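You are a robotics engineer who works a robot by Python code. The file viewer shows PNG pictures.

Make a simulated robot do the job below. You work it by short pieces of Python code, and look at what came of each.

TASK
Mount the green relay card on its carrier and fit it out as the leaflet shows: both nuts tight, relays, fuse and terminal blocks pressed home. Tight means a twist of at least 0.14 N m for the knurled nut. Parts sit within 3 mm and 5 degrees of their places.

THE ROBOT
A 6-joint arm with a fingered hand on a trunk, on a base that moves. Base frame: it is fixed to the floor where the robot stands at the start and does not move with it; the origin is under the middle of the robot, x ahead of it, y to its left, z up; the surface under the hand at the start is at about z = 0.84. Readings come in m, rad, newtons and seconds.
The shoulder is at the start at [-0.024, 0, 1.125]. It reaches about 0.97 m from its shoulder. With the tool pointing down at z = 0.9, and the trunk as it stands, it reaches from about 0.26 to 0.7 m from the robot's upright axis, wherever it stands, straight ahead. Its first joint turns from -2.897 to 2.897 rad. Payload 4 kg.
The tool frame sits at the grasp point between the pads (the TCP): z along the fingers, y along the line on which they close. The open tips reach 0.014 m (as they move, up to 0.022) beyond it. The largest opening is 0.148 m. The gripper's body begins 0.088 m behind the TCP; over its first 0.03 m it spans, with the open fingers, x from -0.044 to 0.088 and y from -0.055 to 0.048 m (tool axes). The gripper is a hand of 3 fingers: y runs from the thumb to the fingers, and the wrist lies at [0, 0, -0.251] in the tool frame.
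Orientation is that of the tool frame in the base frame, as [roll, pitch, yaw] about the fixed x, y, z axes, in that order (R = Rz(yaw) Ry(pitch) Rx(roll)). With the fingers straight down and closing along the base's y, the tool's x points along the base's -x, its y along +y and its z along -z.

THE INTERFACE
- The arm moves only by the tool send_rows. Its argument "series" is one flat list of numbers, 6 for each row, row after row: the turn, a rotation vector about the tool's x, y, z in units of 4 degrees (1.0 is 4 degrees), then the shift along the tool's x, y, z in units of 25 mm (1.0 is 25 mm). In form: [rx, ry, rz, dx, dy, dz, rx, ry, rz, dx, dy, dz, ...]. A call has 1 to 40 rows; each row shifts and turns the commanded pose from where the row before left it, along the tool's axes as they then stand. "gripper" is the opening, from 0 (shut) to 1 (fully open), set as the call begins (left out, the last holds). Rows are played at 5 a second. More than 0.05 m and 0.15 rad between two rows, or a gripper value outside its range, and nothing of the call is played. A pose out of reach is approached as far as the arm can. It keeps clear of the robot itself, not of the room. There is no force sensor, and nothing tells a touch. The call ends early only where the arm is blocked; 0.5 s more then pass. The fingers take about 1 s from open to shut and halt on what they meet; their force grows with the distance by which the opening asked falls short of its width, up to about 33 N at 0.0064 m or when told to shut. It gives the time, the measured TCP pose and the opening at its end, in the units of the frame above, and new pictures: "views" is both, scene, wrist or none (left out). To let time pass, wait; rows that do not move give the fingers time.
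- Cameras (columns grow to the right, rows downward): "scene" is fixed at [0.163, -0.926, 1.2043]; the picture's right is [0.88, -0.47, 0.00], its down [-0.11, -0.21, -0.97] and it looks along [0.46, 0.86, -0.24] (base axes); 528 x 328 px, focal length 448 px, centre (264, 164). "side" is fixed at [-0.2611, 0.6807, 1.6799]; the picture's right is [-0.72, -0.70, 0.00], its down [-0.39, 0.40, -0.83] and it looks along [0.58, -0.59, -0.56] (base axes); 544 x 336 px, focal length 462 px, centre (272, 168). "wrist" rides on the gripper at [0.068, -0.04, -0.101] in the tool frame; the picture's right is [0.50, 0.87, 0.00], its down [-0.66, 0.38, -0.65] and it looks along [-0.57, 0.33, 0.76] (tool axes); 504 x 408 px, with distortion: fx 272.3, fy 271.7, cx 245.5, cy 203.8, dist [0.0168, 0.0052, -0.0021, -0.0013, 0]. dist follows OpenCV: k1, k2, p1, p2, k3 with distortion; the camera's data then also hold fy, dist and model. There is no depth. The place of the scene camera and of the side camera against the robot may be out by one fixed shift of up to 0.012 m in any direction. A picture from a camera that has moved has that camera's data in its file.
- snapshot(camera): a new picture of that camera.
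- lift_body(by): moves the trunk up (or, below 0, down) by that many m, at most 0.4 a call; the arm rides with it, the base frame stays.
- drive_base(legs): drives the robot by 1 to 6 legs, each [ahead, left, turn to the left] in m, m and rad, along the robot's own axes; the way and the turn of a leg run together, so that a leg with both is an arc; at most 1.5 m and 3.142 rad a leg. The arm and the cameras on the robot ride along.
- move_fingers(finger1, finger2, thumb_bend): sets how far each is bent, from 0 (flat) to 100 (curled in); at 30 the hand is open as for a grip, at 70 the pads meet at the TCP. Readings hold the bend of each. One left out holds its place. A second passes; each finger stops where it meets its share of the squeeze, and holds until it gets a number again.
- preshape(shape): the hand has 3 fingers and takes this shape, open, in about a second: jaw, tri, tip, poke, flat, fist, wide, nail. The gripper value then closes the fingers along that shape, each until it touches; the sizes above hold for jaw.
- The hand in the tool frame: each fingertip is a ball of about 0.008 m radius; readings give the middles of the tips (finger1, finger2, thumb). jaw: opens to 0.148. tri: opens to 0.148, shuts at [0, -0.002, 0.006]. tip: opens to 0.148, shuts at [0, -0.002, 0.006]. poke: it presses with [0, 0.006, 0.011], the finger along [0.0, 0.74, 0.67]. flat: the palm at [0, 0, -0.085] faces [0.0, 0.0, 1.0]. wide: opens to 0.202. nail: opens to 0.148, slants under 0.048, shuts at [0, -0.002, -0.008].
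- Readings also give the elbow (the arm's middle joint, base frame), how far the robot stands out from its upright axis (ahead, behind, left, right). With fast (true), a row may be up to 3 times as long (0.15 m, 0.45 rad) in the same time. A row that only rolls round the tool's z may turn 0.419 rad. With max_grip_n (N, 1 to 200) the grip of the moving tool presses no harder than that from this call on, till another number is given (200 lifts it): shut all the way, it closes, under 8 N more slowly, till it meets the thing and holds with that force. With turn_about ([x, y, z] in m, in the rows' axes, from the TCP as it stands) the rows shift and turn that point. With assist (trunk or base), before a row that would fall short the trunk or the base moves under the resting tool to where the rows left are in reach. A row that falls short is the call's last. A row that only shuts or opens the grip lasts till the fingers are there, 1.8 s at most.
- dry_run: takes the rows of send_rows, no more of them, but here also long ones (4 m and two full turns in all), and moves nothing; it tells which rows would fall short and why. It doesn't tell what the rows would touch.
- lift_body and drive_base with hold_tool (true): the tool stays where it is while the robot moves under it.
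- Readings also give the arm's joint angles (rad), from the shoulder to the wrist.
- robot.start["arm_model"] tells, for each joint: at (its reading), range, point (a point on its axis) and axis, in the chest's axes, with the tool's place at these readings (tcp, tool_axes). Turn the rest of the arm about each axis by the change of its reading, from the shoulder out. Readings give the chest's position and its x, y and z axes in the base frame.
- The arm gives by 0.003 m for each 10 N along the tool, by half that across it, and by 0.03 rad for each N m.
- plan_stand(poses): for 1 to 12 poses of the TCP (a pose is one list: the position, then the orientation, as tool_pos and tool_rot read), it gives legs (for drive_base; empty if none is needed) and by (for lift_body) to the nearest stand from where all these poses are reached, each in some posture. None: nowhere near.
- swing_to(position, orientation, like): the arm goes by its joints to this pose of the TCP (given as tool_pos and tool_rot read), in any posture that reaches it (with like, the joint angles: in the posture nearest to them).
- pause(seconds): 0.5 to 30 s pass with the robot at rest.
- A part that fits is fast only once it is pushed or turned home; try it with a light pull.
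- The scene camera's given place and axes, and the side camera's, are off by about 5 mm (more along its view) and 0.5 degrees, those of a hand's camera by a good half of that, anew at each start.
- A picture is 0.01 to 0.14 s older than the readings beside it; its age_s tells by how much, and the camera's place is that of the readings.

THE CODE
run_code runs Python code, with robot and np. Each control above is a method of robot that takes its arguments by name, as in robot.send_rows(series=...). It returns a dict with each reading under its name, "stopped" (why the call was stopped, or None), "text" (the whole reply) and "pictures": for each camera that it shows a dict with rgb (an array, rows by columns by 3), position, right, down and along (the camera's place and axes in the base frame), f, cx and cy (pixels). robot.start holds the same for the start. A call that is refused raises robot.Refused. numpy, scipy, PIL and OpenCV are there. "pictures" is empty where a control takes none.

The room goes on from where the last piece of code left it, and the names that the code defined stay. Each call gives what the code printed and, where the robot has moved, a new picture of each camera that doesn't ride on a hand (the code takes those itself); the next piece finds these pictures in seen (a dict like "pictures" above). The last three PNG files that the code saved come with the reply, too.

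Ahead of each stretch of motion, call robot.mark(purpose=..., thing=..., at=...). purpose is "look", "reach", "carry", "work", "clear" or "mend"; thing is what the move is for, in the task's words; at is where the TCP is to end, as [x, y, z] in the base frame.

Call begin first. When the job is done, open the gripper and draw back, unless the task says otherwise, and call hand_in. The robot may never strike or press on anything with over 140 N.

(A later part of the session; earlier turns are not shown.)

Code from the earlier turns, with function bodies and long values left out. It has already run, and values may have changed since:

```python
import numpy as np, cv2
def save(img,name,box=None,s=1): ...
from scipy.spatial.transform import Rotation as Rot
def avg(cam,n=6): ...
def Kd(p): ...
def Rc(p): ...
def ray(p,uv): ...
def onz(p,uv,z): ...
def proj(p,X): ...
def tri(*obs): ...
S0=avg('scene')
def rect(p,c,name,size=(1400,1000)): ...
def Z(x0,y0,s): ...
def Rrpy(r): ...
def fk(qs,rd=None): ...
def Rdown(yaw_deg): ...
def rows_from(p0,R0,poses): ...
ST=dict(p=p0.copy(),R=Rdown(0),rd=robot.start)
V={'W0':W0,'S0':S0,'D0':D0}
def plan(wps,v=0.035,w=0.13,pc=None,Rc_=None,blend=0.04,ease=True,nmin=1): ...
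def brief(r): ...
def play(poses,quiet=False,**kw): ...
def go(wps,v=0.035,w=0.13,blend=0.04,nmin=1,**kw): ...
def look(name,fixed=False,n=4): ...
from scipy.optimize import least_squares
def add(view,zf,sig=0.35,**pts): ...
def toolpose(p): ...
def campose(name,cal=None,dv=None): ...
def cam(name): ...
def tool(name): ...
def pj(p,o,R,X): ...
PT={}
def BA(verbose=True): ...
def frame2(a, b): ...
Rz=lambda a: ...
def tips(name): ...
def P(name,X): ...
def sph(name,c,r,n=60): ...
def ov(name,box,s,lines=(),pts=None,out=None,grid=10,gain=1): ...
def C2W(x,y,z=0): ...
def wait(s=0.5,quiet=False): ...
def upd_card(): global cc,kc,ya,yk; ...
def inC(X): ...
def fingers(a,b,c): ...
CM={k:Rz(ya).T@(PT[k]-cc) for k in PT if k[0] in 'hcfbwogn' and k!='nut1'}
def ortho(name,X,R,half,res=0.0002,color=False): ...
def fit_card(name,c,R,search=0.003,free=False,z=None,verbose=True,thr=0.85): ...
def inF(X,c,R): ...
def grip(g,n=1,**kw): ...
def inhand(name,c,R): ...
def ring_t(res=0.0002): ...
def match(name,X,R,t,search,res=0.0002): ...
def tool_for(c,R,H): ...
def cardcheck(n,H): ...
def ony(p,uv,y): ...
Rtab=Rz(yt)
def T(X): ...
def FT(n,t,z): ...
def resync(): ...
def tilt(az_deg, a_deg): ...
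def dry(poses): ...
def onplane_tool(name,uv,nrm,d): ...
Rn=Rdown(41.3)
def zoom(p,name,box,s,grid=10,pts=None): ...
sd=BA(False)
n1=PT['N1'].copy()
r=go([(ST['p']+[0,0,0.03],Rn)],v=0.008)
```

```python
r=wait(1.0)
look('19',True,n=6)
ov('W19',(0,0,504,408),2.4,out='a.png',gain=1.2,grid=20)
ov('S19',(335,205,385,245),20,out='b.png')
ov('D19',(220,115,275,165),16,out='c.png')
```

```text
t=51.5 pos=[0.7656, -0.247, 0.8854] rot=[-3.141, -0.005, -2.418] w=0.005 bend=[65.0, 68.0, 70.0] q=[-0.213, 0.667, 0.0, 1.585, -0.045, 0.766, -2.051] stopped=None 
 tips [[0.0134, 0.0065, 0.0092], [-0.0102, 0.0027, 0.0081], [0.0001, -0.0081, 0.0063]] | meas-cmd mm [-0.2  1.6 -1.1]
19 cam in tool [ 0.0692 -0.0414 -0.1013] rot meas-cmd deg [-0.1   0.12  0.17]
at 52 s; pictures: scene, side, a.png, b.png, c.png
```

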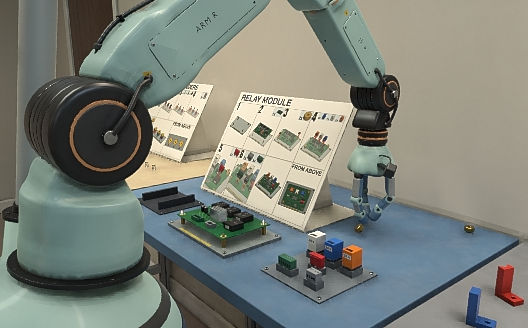

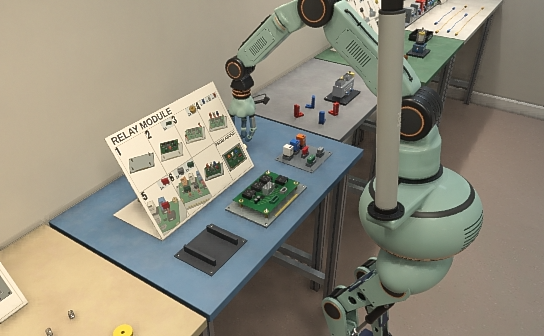

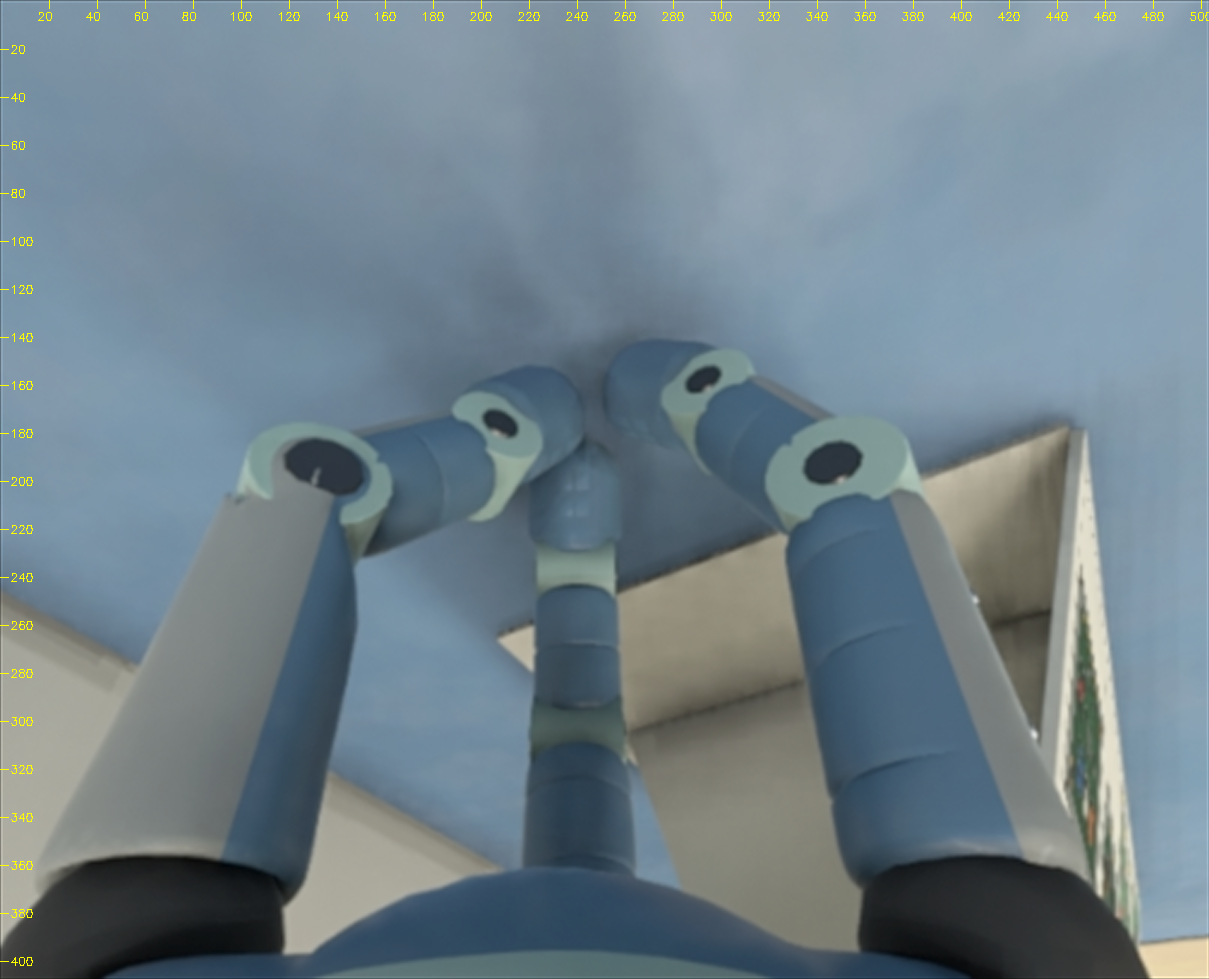

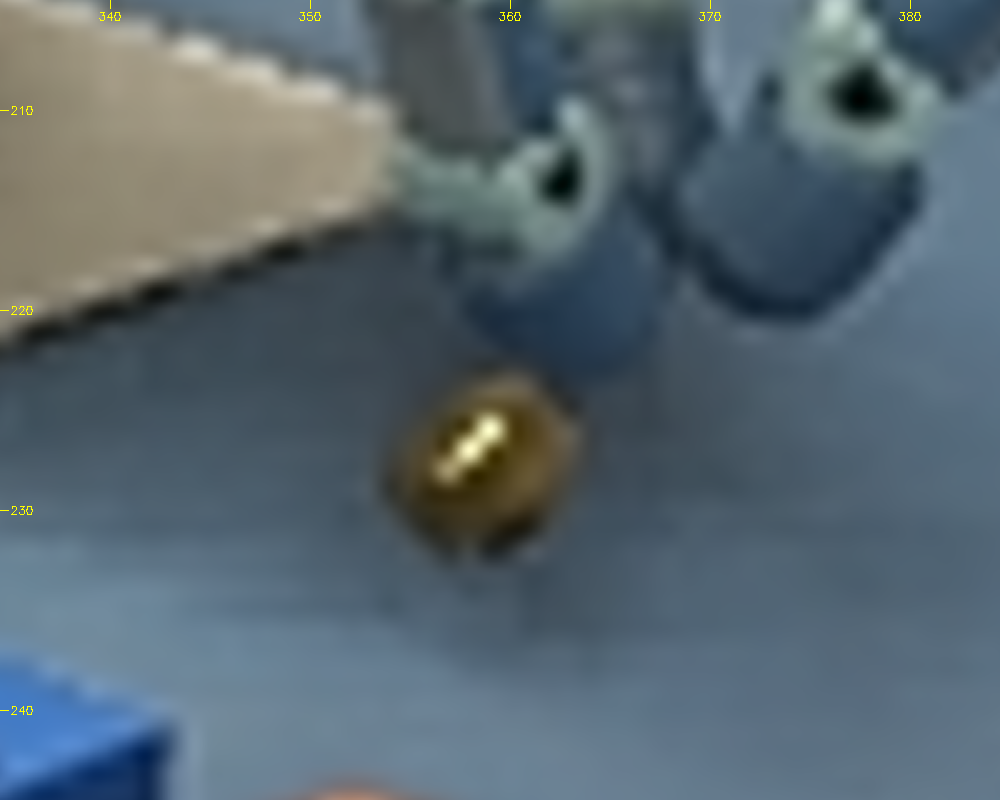

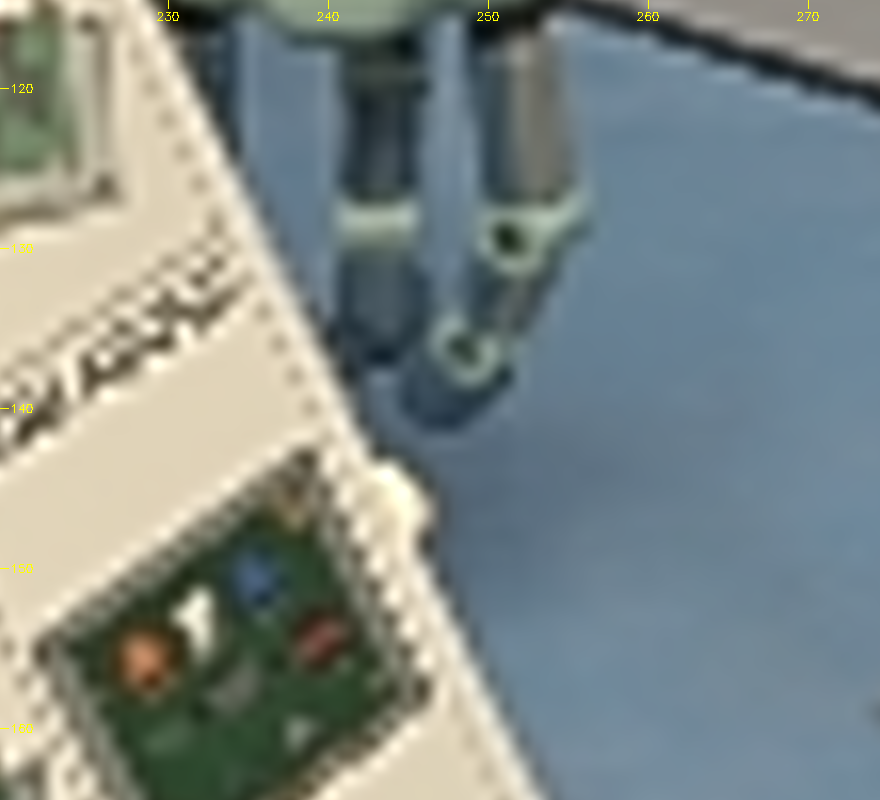

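```python
robot.mark(purpose='mend',thing='knurled nut (tipped on the table)',at=[0.757,-0.232,0.872])
r=robot.preshape(shape='jaw');ST['rd']=r;print(brief(r),r['fingertips'])
look('20',True,n=6)
ov('W20',(230,130,320,220),11,out='a.png',gain=1.3,grid=10)
ov('S20',(345,215,375,240),30,out='b.png',grid=5,gain=1.3)
zoom(S0,'c.png',(130,240,270,328),8)
```

```text
t=52.4 pos=[0.7656, -0.247, 0.8854] rot=[-3.14, -0.005, -2.418] w=0.1398 bend=[31.0, 31.0, 32.0] q=[-0.213, 0.667, 0.0, 1.585, -0.045, 0.766, -2.051] stopped=None [[0.0698, 0.0397, 0.0069], [-0.0685, 0.0394, 0.0064], [-0.0002, -0.0811, 0.0072]]
20 cam in tool [ 0.0692 -0.0414 -0.1013] rot meas-cmd deg [-0.1   0.11  0.17]
at 52 s; pictures: scene, side, a.png, b.png, c.png
```

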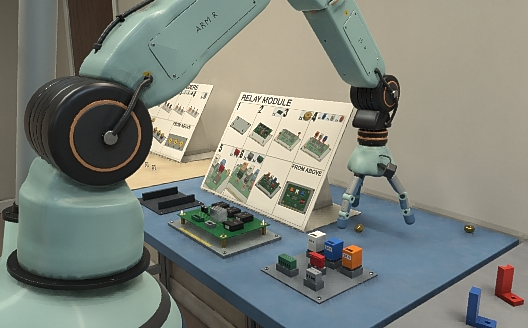

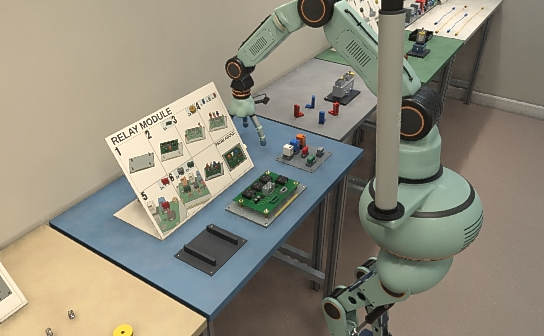

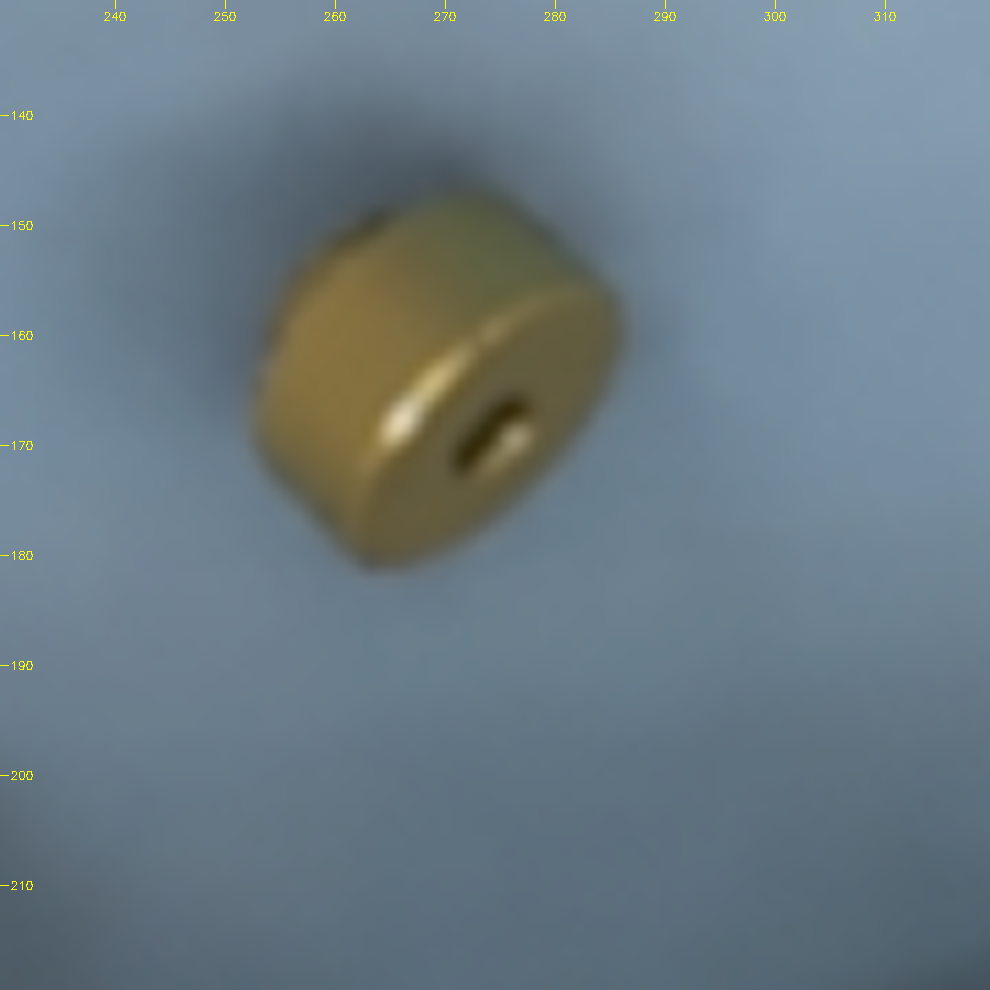

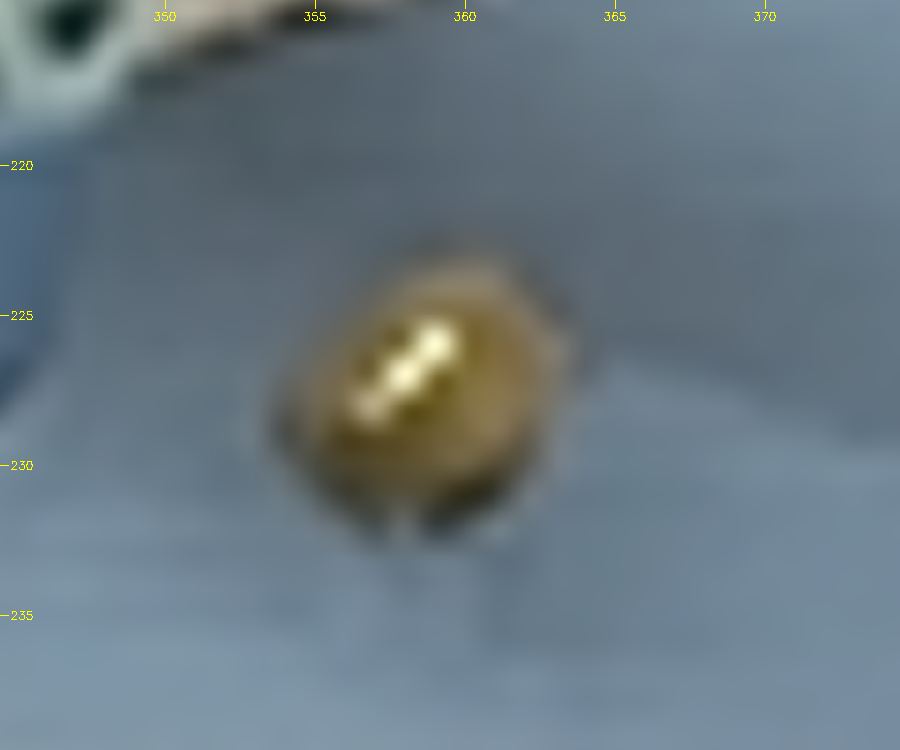

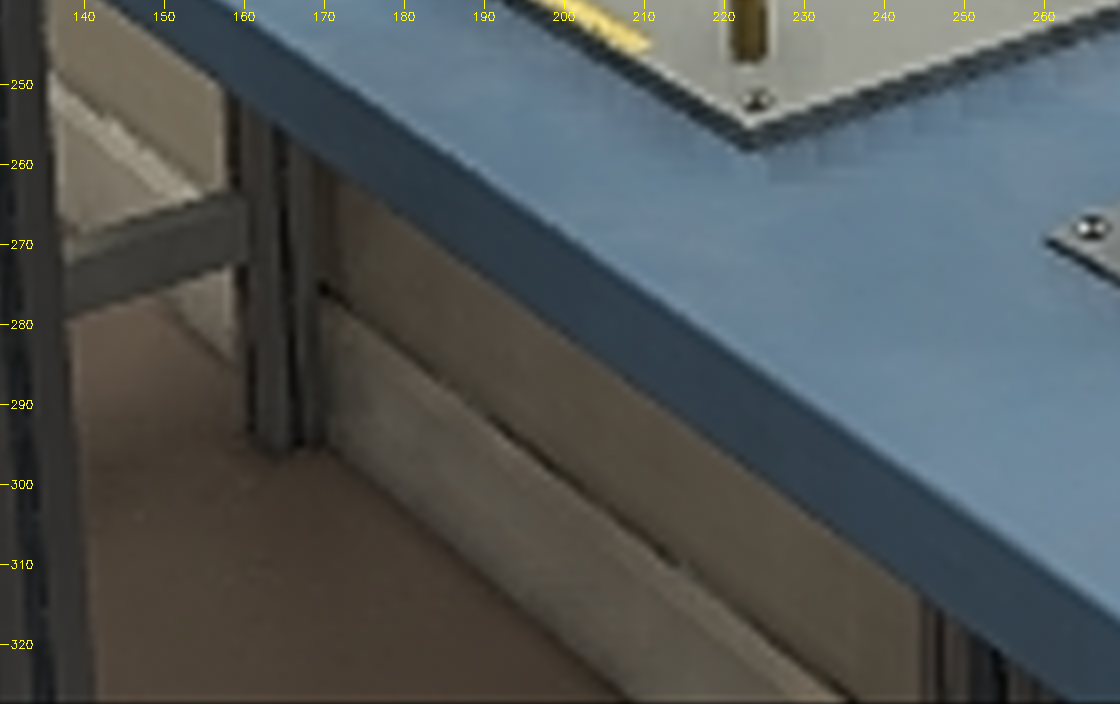

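```python
def circ(c,a,r,n=200):
    a=a/np.linalg.norm(a);u=np.cross(a,[0.3,0.9,0.1]);u/=np.linalg.norm(u);v=np.cross(a,u);th=np.linspace(0,2*np.pi,n)
    return c+r*(np.outer(np.cos(th),u)+np.outer(np.sin(th),v))
def dcirc(name,uvs,c,a,r):
    # radial distance of the rays' hits on the circle's plane from the circle
    p=cam(name);o=p['position'];out=[]
    for uv in uvs:
        v=ray(p,uv);X=o+v*((c-o)@a)/(v@a);d=X-c;Y=c+d/np.linalg.norm(d)*r
        tg=np.cross(a,d/np.linalg.norm(d));q0,q1=P(name,[Y,Y+tg*1e-4]);t=(q1-q0)/np.linalg.norm(q1-q0)
        e=np.array(uv)-q0;out.append(e[0]*t[1]-e[1]*t[0])
    return np.array(out)
up=np.array([0,0,1.])
for n,z,top,bot in (('W16',Z(170,110,7),[(381,500),(668,492),(525,382),(525,618)],[(525,322)]),('W15',Z(170,70,7),[(374,593),(631,593),(503,482),(503,703)],[(503,437)])):
    f=lambda x:np.r_[dcirc(n,[z(*a) for a in top],np.r_[x[:2],n1[2]-0.0003],up,x[2]),dcirc(n,[z(*a) for a in bot],np.r_[x[:2],n1[2]-x[3]],up,x[2])]
    s=least_squares(f,np.r_[n1[:2],0.01,0.008],x_scale=.001);print(n,s.x,np.round(s.fun,2))
z=Z(230,130,11)
top=[z(*a) for a in [(590,288),(622,312),(626,340),(605,395),(560,460),(500,520),(430,562),(380,572),(350,545),(360,490),(400,425),(450,365),(520,310)]]
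bot=[z(*a) for a in [(480,187),(440,192),(400,208),(330,250),(280,310),(255,380),(250,430)]]
def ax(x): return np.array([np.sin(x[0])*np.cos(x[1]),np.sin(x[0])*np.sin(x[1]),np.cos(x[0])])
def f(x):
    c=x[:3];a=ax(x[3:5])
    return np.r_[dcirc('W20',top,c,a,0.0101),dcirc('W20',bot,c-a*x[5],a,0.0101),P('W20',c)[0]-z(493,437),(P('S20',c-a*x[5]/2)[0]-(358.6,227.3))/0.7]
s=least_squares(f,np.r_[0.755,-0.23,0.85,0.7,2.2,0.008],x_scale=[.001]*3+[.05,.05,.001]);print(s.x,np.degrees(s.x[3:5]),np.round(s.fun,1))
nc,na=s.x[:3],ax(s.x[3:5]);print(T(nc),'lowest rim z',nc[2]-na[2]*s.x[5]-0.0101*np.sin(s.x[3]))
zz=Z(130,240,8);print('wall foot',T(onz(cam('S0'),zz(630,700),0)),T(onz(cam('S0'),zz(330,450),0)),'leg',T(onz(cam('S0'),zz(278,455),0)))
```

```text
W16 [ 0.7656 -0.2476  0.0101  0.0081] [ 0.12  0.12 -0.15 -0.15 -0.  ]
W15 [ 0.7666 -0.2477  0.0103  0.0077] [-0.13 -0.14  0.15  0.16  0.  ]
[ 0.7514 -0.2339  0.8515  0.7531  2.4023  0.0088] [ 43.1512 137.6397] [ 0.5  0.7  0.1  0.  -0.  -0.   0.3  0.7  0.4  0.1  0.2 -0.   0.   0.6  0.3 -0.  -1.  -0.9  0.3  1.  -0.3 -0.1  0.1  0.8]
[ 690.6 -377.2  851.5] lowest rim z 0.8381440307408757
wall foot [916.7 622.4   0. ] [914.2 978.3   0. ] leg [885.5 994.1   0. ]
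at 52 s; pictures: none, as the robot has not moved
```

```python
dl=np.array([np.cos(s.x[4]),np.sin(s.x[4]),0]);Rn=Rdown(-12.4)
hc=nc-0.0074*dl; 
pS=hc-0.027*dl+0.013*dl; pS[2]=0.8732
robot.mark(purpose='mend',thing='knurled nut (tipped on the table)',at=list(pS-0.013*dl))
r=go([(pS+[0,0,0.011],Rn)],w=0.11,gripper=0.22)
print(r['fingertips'])
r=go([(pS,Rn)],v=0.006)
print(r['fingertips'])
look('21',True)
print('tool',tool('W21')[0],'tips rel high corner (along low dir, z)',[(round((t_-hc)@dl*1e3,1),round(np.cross(dl,t_-hc)[2]*1e3,1),round(t_[2],4)) for t_ in tips('W21')])
ov('W21',(190,110,340,240),7,[P('W21',circ(nc,na,0.0101))],out='a.png',gain=1.3,grid=10)
```

```text
t=55.2 pos=[0.7675, -0.2476, 0.8835] rot=[-3.141, -0.002, 2.925] w=0.0342 bend=[64.0, 64.0, 60.0] q=[-0.211, 0.672, 0.0, 1.581, -0.042, 0.763, -1.114] stopped=None | meas-cmd mm [ 0.3  0.7 -0.7]
[[0.0174, 0.0102, 0.0035], [-0.0167, 0.01, 0.0044], [-0.0004, -0.0244, 0.0056]]
t=56.3 pos=[0.7679, -0.2476, 0.8733] rot=[-3.141, -0.004, 2.926] w=0.0323 bend=[62.0, 62.0, 62.0] q=[-0.211, 0.689, 0.0, 1.583, -0.042, 0.744, -1.114] stopped=None | meas-cmd mm [0.7 0.7 0.1]
[[0.0201, 0.0126, 0.0064], [-0.0209, 0.0116, 0.006], [-0.0004, -0.0242, 0.006]]
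21 cam in tool [ 0.0693 -0.0416 -0.1003] rot meas-cmd deg [-0.17  0.18  0.05]
tool [ 0.7669 -0.2483  0.8727] tips rel high corner (along low dir, z) [(np.float64(9.9), np.float64(-0.7), np.float64(0.8664)), (np.float64(-26.1), np.float64(-20.3), np.float64(0.8666)), (np.float64(-26.2), np.float64(20.9), np.float64(0.8668))]
at 56 s; pictures: scene, side, a.png
```

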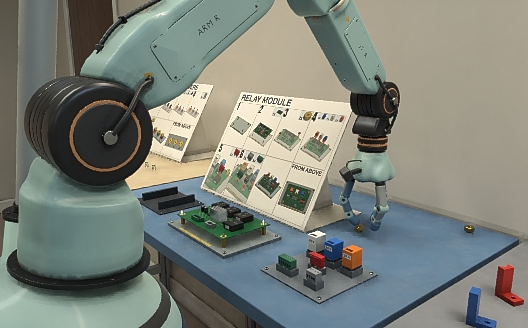

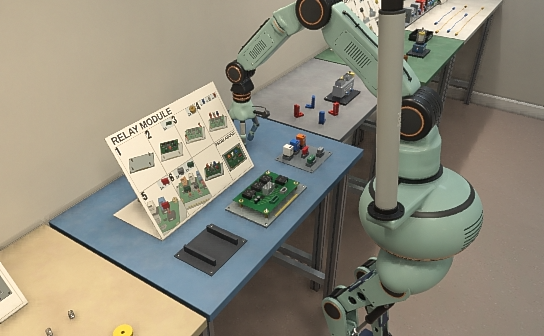

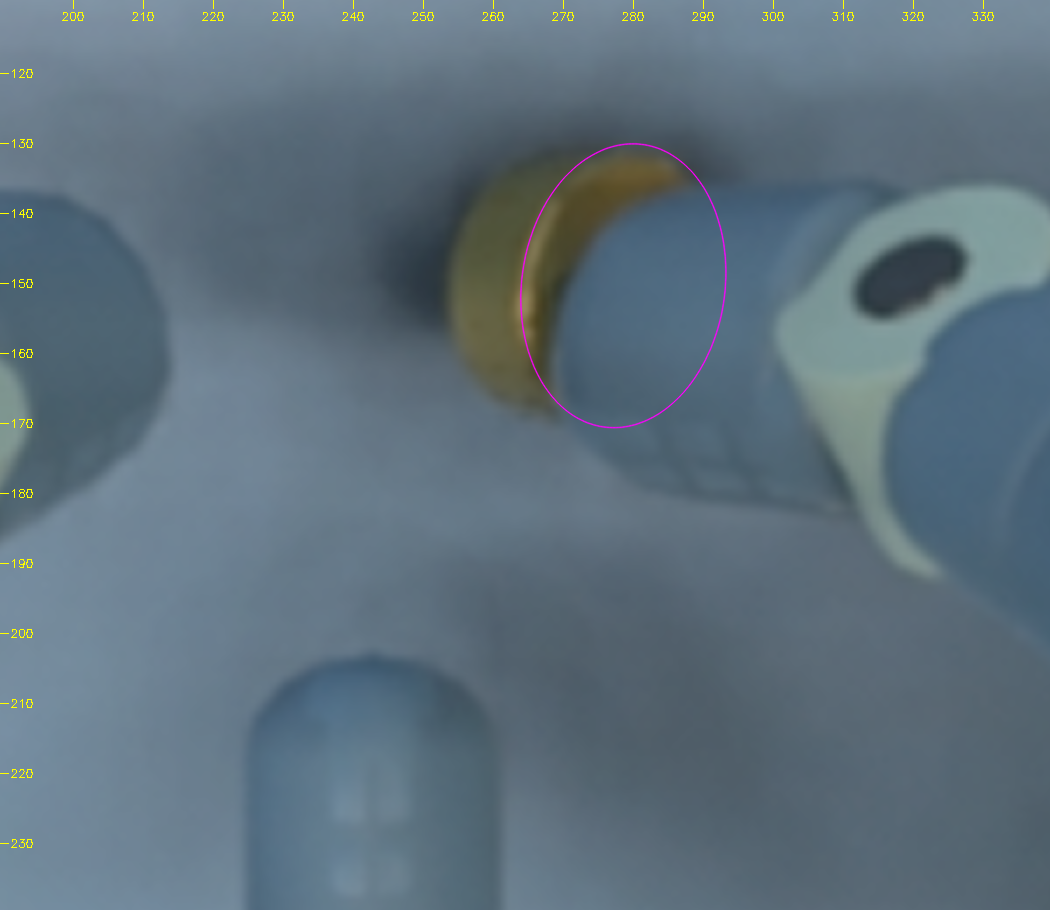

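```python
nu=nc-0.0097*dl
r=go([(pS-0.0125*dl,Rn)],v=0.004)
V['S22']=avg('scene',3)
ov('S22',(340,205,390,245),18,out='b.png',gain=1.3)
```

```text
t=57.7 pos=[0.7772, -0.256, 0.8715] rot=[-3.141, -0.004, 2.926] w=0.0323 bend=[62.0, 62.0, 62.0] q=[-0.192, 0.705, 0.0, 1.55, -0.038, 0.759, -1.138] stopped=None | meas-cmd mm [ 0.8  0.8 -1.7]
at 58 s; pictures: scene, side, b.png
```

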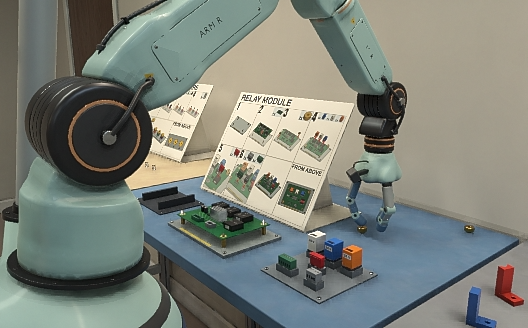

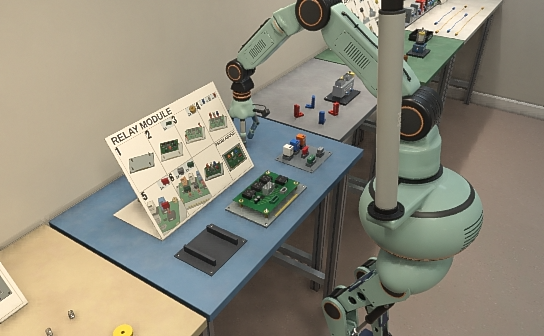

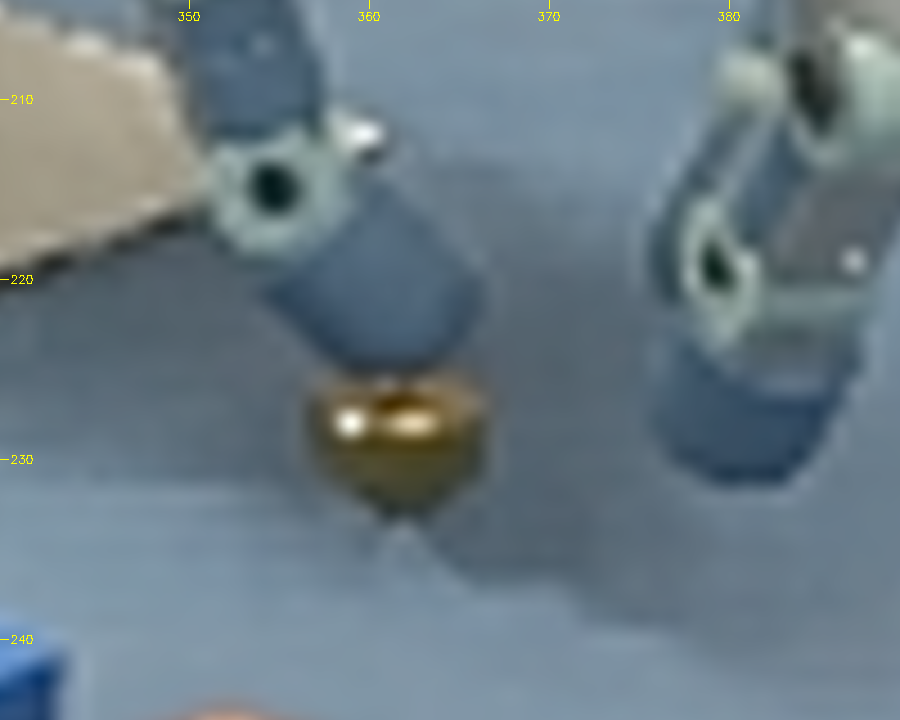

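```python
robot.mark(purpose='reach',thing='knurled nut (near one)',at=[nu[0],nu[1],0.855])
OFF=np.array([-0.0005,-0.0005,0.001])
r=go([(np.r_[nu[:2],0.870]+OFF,Rn)],v=0.008)
look('22')
def nut_t(res=0.0002):
    g=np.arange(-62,63)*res;r=np.hypot(*np.meshgrid(g,g))
    return cv2.GaussianBlur(np.float32((r>0.003)&(r<0.0101)),(0,0),2)
def find_nut(name,X,R=np.eye(3),search=0.005,show=None):
    t=nut_t();res=0.0002;h=(t.shape[0]//2)*res
    o=ortho(name,X,R,h+search,res,True);o=np.float32(np.clip(o[...,0]-o[...,2],15,70))
    m=cv2.matchTemplate(o,t,cv2.TM_CCOEFF_NORMED)
    j,i=np.unravel_index(np.argmax(m),m.shape);n=m.shape[0]//2
    Y=X+res*((i-n)*R[:,0]+(j-n)*R[:,1])
    u,v=P(name,Y)[0]
    if show: ov(name,(int(u)-55,int(v)-55,int(u)+55,int(v)+55),8,[P(name,circ(Y,R[:,2],0.0101)),P(name,circ(Y,R[:,2],0.003))],out=show,gain=1.3)
    return Y,m[j,i]
Y,sc=find_nut('W22',np.r_[nu[:2],0.8498],show='a.png');print(Y,sc,'tool',tool('W22')[0],Y-tool('W22')[0])
```

```text
t=59.2 pos=[0.7589, -0.2406, 0.8705] rot=[-3.141, -0.002, 2.926] w=0.0323 bend=[62.0, 62.0, 62.0] q=[-0.229, 0.681, 0.0, 1.613, -0.047, 0.723, -1.093] stopped=None | meas-cmd mm [ 0.9  0.4 -0.5]
22 cam in tool [ 0.0682 -0.0383 -0.1003] rot meas-cmd deg [-0.04  0.06  0.07]
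[ 0.7585 -0.2397  0.8498] 0.93498284 tool [ 0.7584 -0.2399  0.8698] [ 0.0001  0.0003 -0.02  ]
at 59 s; pictures: scene, side, a.png
```

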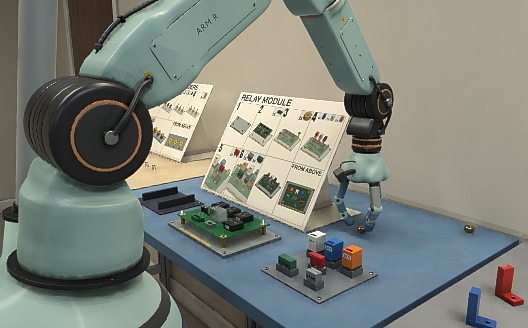

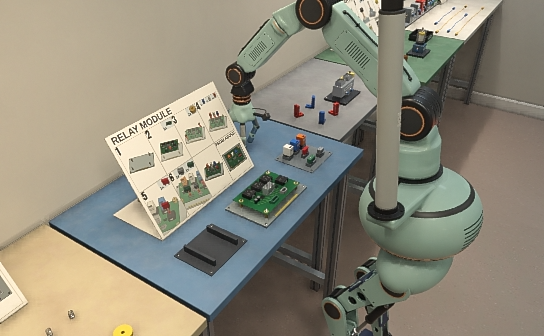

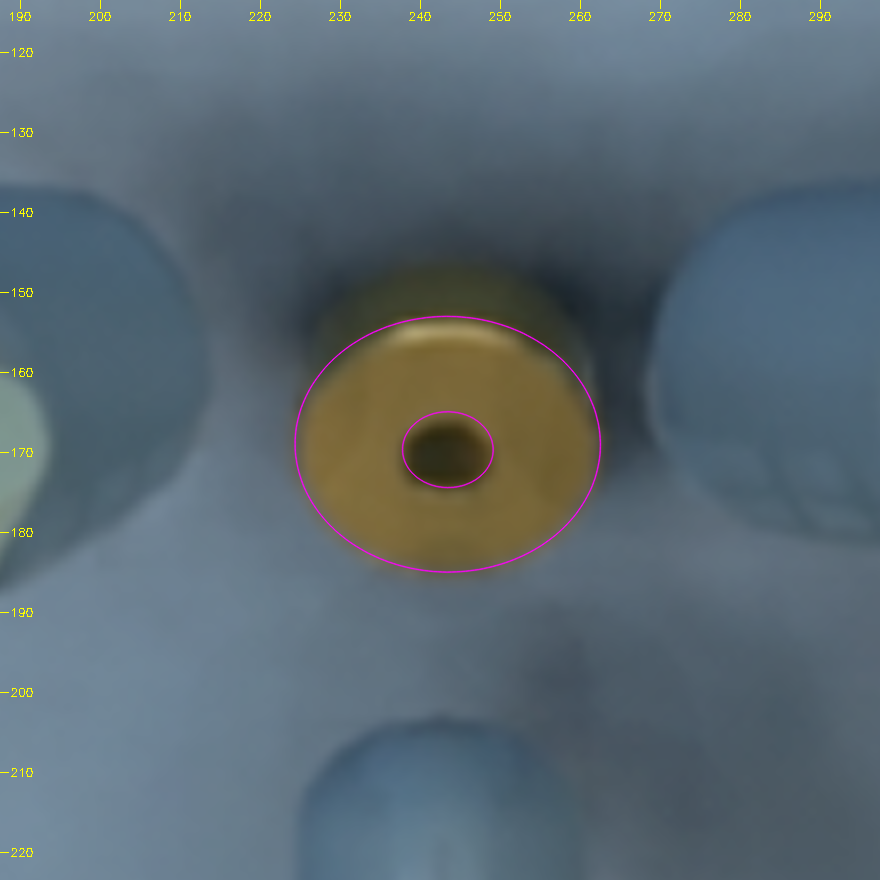

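```python
r=go([(np.r_[ST['p'][:2],0.8553],Rn)],v=0.005)
r=grip(0.0,max_grip_n=6)
look('23',True)
print('tool',tool('W23')[0],'tips',tips('W23'))
Y,sc=find_nut('W23',np.r_[Y[:2],0.8498],show='a.png');print(Y,sc,Y-tool('W23')[0])
ov('S23',(340,205,390,245),15,out='b.png',gain=1.3)
```

```text
t=60.7 pos=[0.759, -0.2416, 0.8559] rot=[-3.141, -0.004, 2.925] w=0.0323 bend=[62.0, 62.0, 62.0] q=[-0.225, 0.709, 0.0, 1.611, -0.049, 0.696, -1.094] stopped=None | meas-cmd mm [ 1.  -0.6  0.6]
t=61.8 pos=[0.7591, -0.2414, 0.856] rot=[-3.141, -0.004, 2.925] w=0.0138 bend=[66.0, 65.0, 67.0] q=[-0.225, 0.709, 0.0, 1.611, -0.045, 0.696, -1.096] stopped=None 
 tips [[0.0147, 0.0076, 0.0061], [-0.014, 0.0072, 0.0063], [-0.0008, -0.0135, 0.006]] | meas-cmd mm [ 1.1 -0.4  0.7]
23 cam in tool [ 0.0685 -0.04   -0.1006] rot meas-cmd deg [-0.13  0.15  0.03]
tool [ 0.7586 -0.2413  0.8552] tips [[ 0.7459 -0.2308  0.8491]
 [ 0.7738 -0.2373  0.8488]
 [ 0.7565 -0.2547  0.8492]]
[ 0.7591 -0.2401  0.8498] 0.89265627 [ 0.0005  0.0013 -0.0054]
at 62 s; pictures: scene, side, a.png, b.png
```

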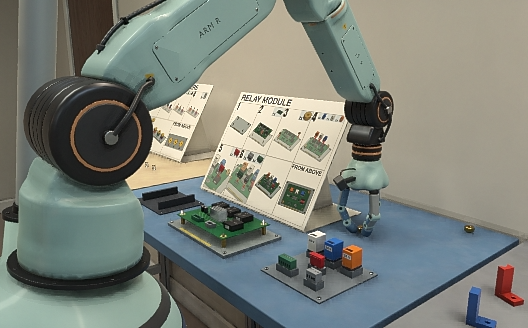

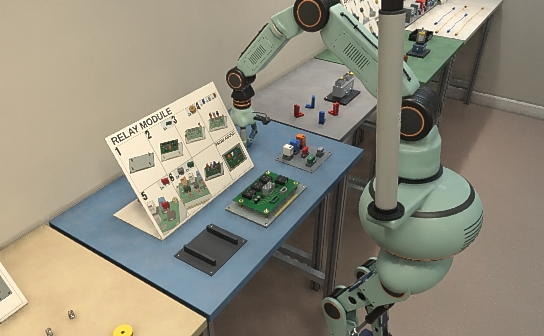

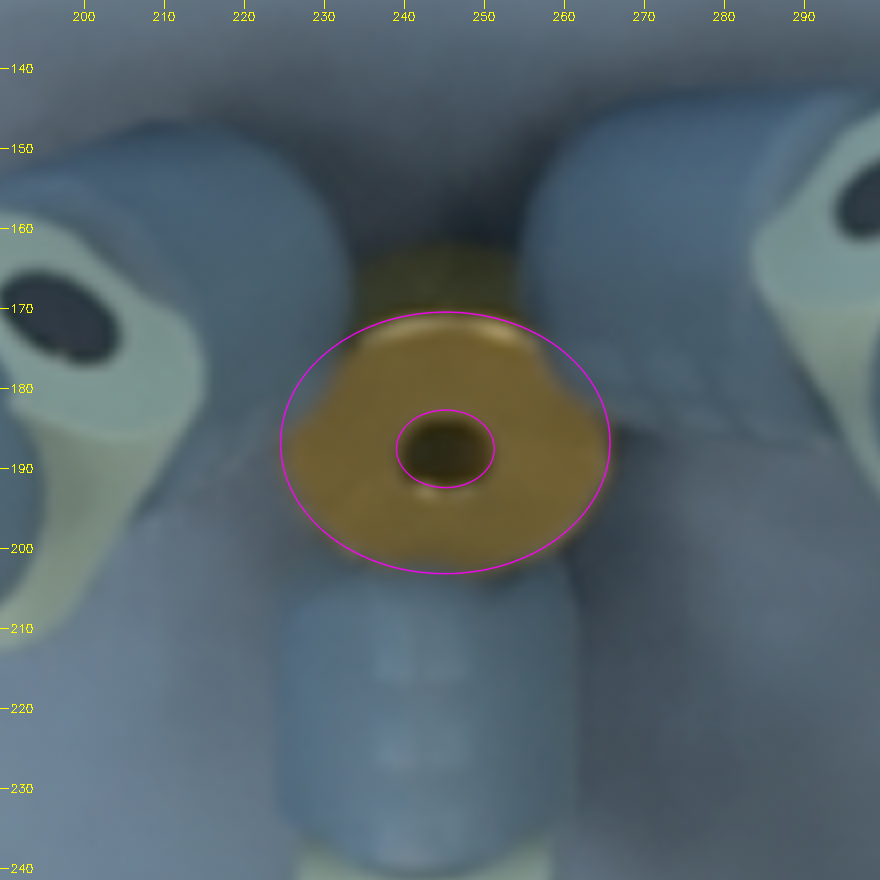

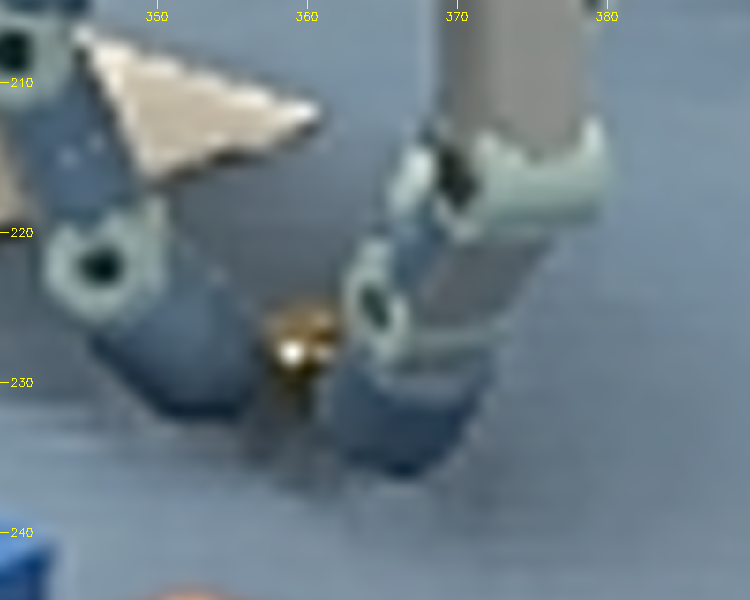

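```python
robot.mark(purpose='carry',thing='knurled nut',at=[0.434,-0.026,0.885])
r=go([(ST['p']+[0,0,0.02],Rn)],v=0.006)
print(r['fingertips'])
look('24',True)
t,Rt=tool('W24')
Y,sc=find_nut('W24',t+Rt@np.array([0,0,0.0054]),show='a.png');print(Y,sc,Rt.T@(Y-t))
ov('S24',(340,195,390,245),12,out='b.png',gain=1.3)
```

```text
t=63.4 pos=[0.7584, -0.24, 0.8761] rot=[-3.141, -0.002, 2.926] w=0.0139 bend=[66.0, 65.0, 67.0] q=[-0.227, 0.672, 0.0, 1.613, -0.045, 0.731, -1.094] stopped=None | meas-cmd mm [0.4 1.  0.8]
[[0.0147, 0.0076, 0.0061], [-0.014, 0.0072, 0.0063], [-0.0008, -0.0135, 0.006]]
24 cam in tool [ 0.0692 -0.0403 -0.1011] rot meas-cmd deg [-0.12  0.21  0.06]
[ 0.7584 -0.2391  0.87  ] 0.863256 [-0.0001  0.0015  0.0054]
at 63 s; pictures: scene, side, a.png, b.png
```

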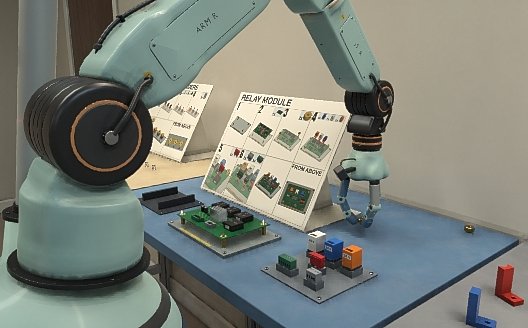

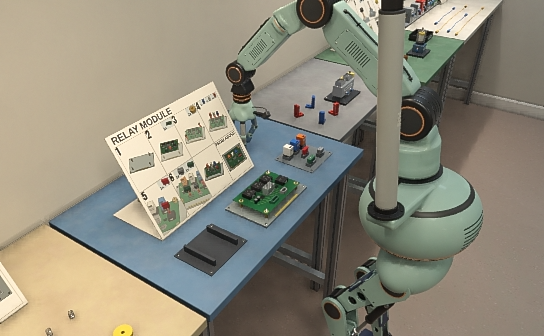

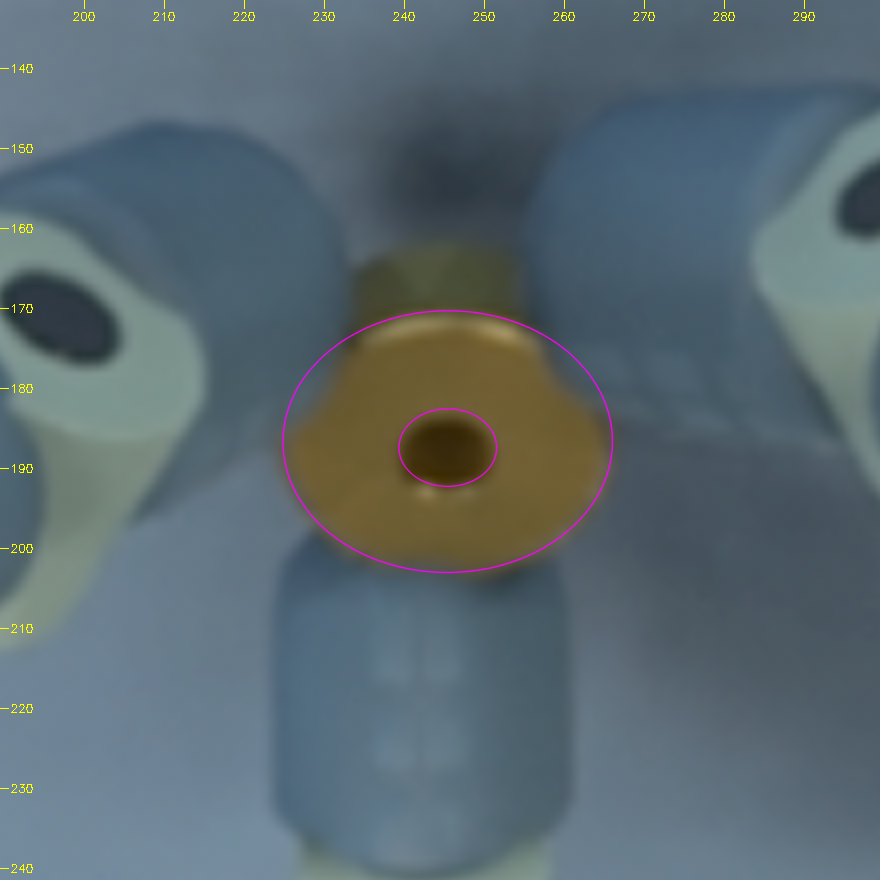

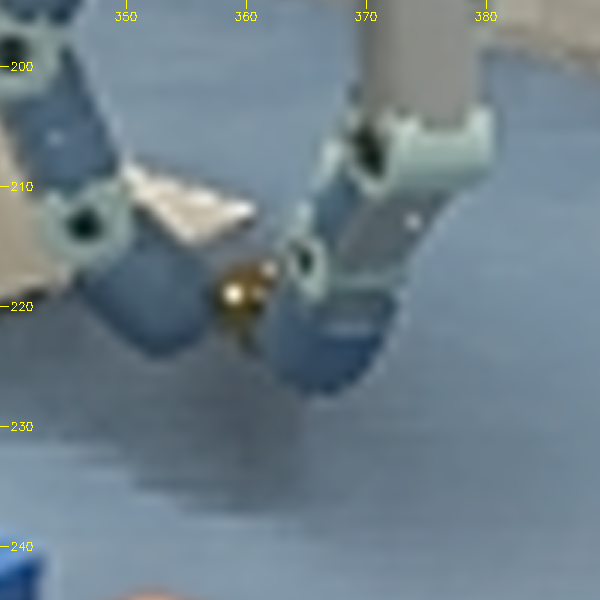

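```python
NH=np.array([-0.0003,0.0013,0.0054])
sFL=PT['tFL'].copy();R1=Rdown(129)
pH=sFL+[0,0,0.020+0.012]-R1@NH
path=plan([(FT(670,-390,925),Rdown(-5)),(FT(545,-365,950),Rdown(45)),(pH+[0,0,0.02],Rdown(120)),(pH,R1)],v=0.028,w=0.13,blend=0.03)
print(len(path),dry(path))
r=play(path)
print(r['fingertips'])
look('25',True)
c,R,ob=fit_card('W25',np.array([0.4994,-0.0935,0.8678]),Rz(np.radians(11.2)),0.003,z=0.8678,thr=0.8)
ov('W25',(0,0,504,408),2.4,pts=P('W25',[c+R@CM[k] for k in CM]+[PT[k] for k in PT if k[0] in 'spt']),out='a.png',grid=20)
ov('W25',(200,110,290,220),9,pts=P('W25',[sFL]),out='b.png',gain=1.3)
```

```text
23 every row is in reach
t=68.4 pos=[0.4356, -0.0239, 0.9144] rot=[3.139, -0.001, -0.889] w=0.0138 bend=[65.0, 65.0, 67.0] q=[-1.021, 0.384, 0.0, 2.166, -0.223, 0.538, -2.613] stopped=None | meas-cmd mm [0.3 1.5 0.3]
[[0.0147, 0.0076, 0.0061], [-0.0141, 0.0082, 0.0061], [-0.0001, -0.0134, 0.0069]]
25 cam in tool [ 0.0696 -0.039  -0.1006] rot meas-cmd deg [-0.26  0.14  0.12]
W25 card [ 0.4994 -0.093   0.8679] rpy [ 0.    0.   11.41] sd [ 0.7  0.2  0.6  1.   1.  11.5] ['cap1', 'cap2'] rms 0.05
at 68 s; pictures: scene, side, a.png, b.png
```

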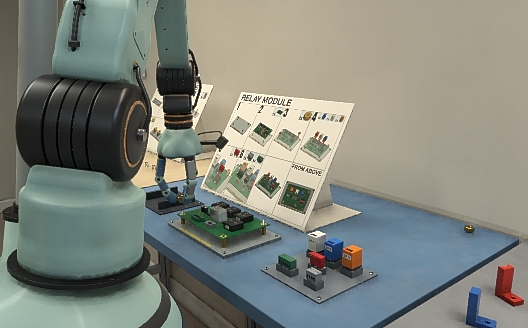

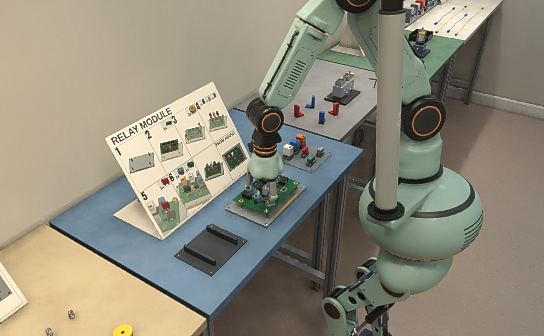

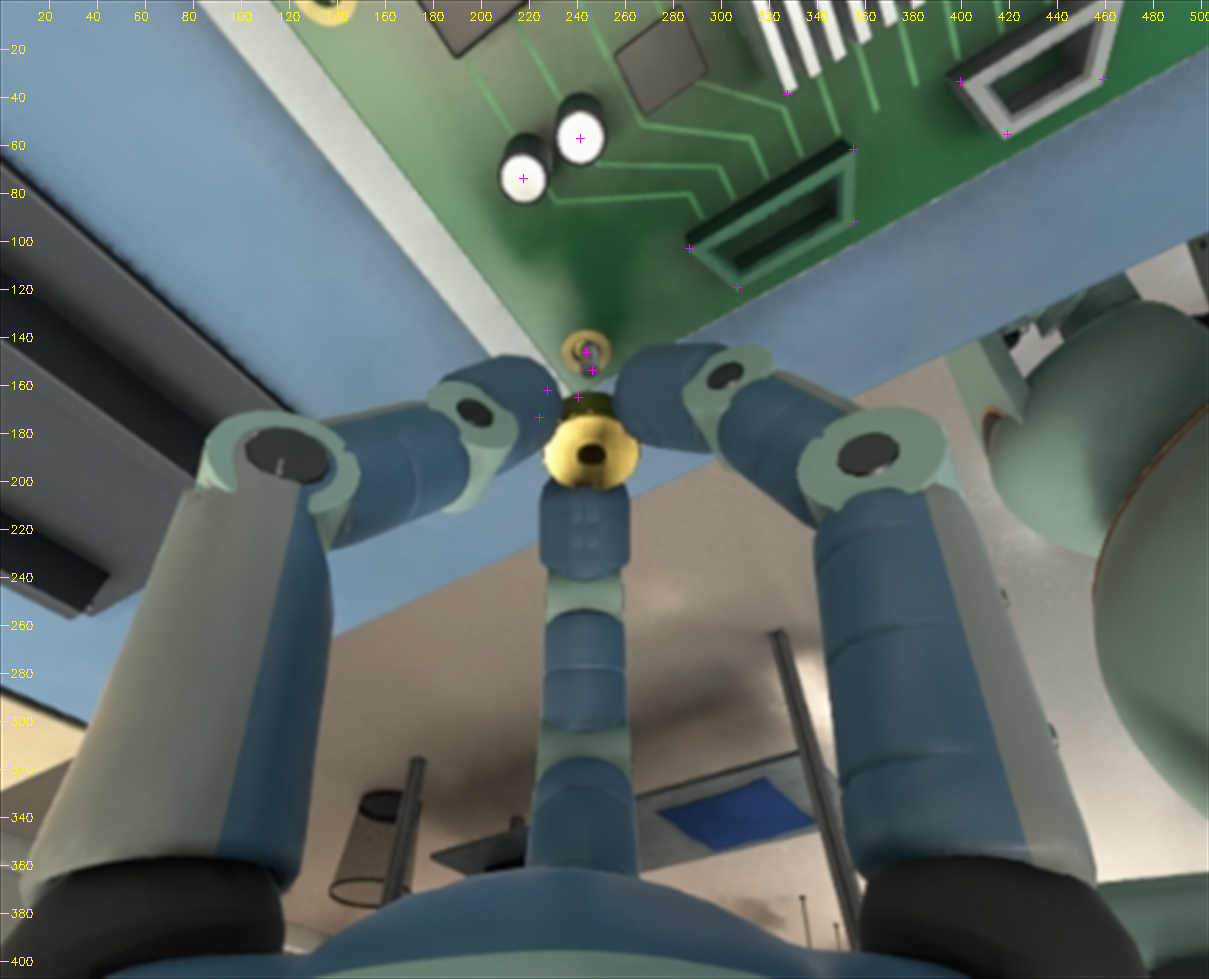

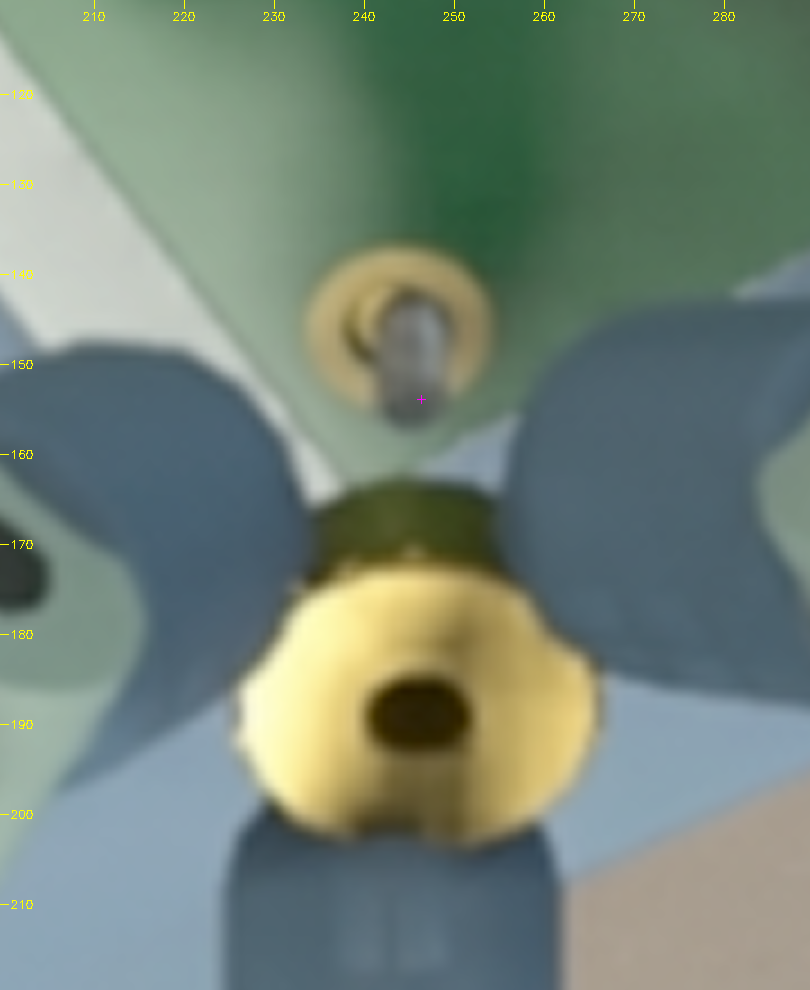

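```python
def fit_nut(name,top,bot,hole,X0,a0=up):
    def un(x): 
        a=Rot.from_rotvec([x[3],x[4],0]).apply(a0);return x[:3],a
    def f(x):
        c_,a=un(x)
        return np.r_[dcirc(name,top,c_,a,0.0101)/.3,dcirc(name,bot,c_-a*0.008,a,0.0101)/.3,(P(name,c_-a*0.0003)[0]-hole)/.3,(c_[2]-X0[2])/0.0004]
    s=least_squares(f,np.r_[X0,0,0],x_scale=[.001]*3+[.05,.05]);c_,a=un(s.x)
    print('nut top',c_,'tilt deg',np.round(np.degrees(s.x[3:]),1),'res',np.round(s.fun,1));return c_,a
z=Z(200,110,9);t,Rt=tool('W25')
c_,a=fit_nut('W25',[z(*u) for u in [(233,705),(603,705),(418,567),(480,848),(550,812),(280,800)]],[z(410,479)],z(419,715),t+Rt@NH)
z2=Z(190,132,8);t2,Rt2=tool('W24')
u0,v0=P('W24',Y)[0];z2=Z(int(u0)-55,int(v0)-55,8)
_=fit_nut('W24',[z2(*u) for u in [(279,445),(611,445),(445,318),(500,575),(570,535)]],[z2(440,243)],z2(445,453),t2+Rt2@NH)
S=onz(cam('W25'),z(410,399),sFL[2]);print('stud',S,'model',sFL,'nut bottom - stud',np.round((c_-a*0.012-S)*1e3,1),'nut top - stud',np.round((c_-S)*1e3,1))
print(Rt.T@(c_-t))
```

```text
nut top [ 0.4333 -0.0251  0.9084] tilt deg [-3.1 -0. ] res [-0.4 -0.2  0.1 -0.6  0.5  0.2 -0.6 -0.2 -0.5  0.3]
nut top [ 0.7588 -0.2392  0.8702] tilt deg [ 1.3 -0.3] res [-0.6 -0.6  0.3 -0.6  0.3 -0.8  0.  -0.2  0.6]
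stud [ 0.4344 -0.0253  0.8767] model [ 0.4341 -0.0259  0.8767] nut bottom - stud [-1.1 -0.4 19.7] nut top - stud [-1.1  0.2 31.6]
[-0.0008  0.0021  0.0053]
at 68 s; pictures: none, as the robot has not moved
```

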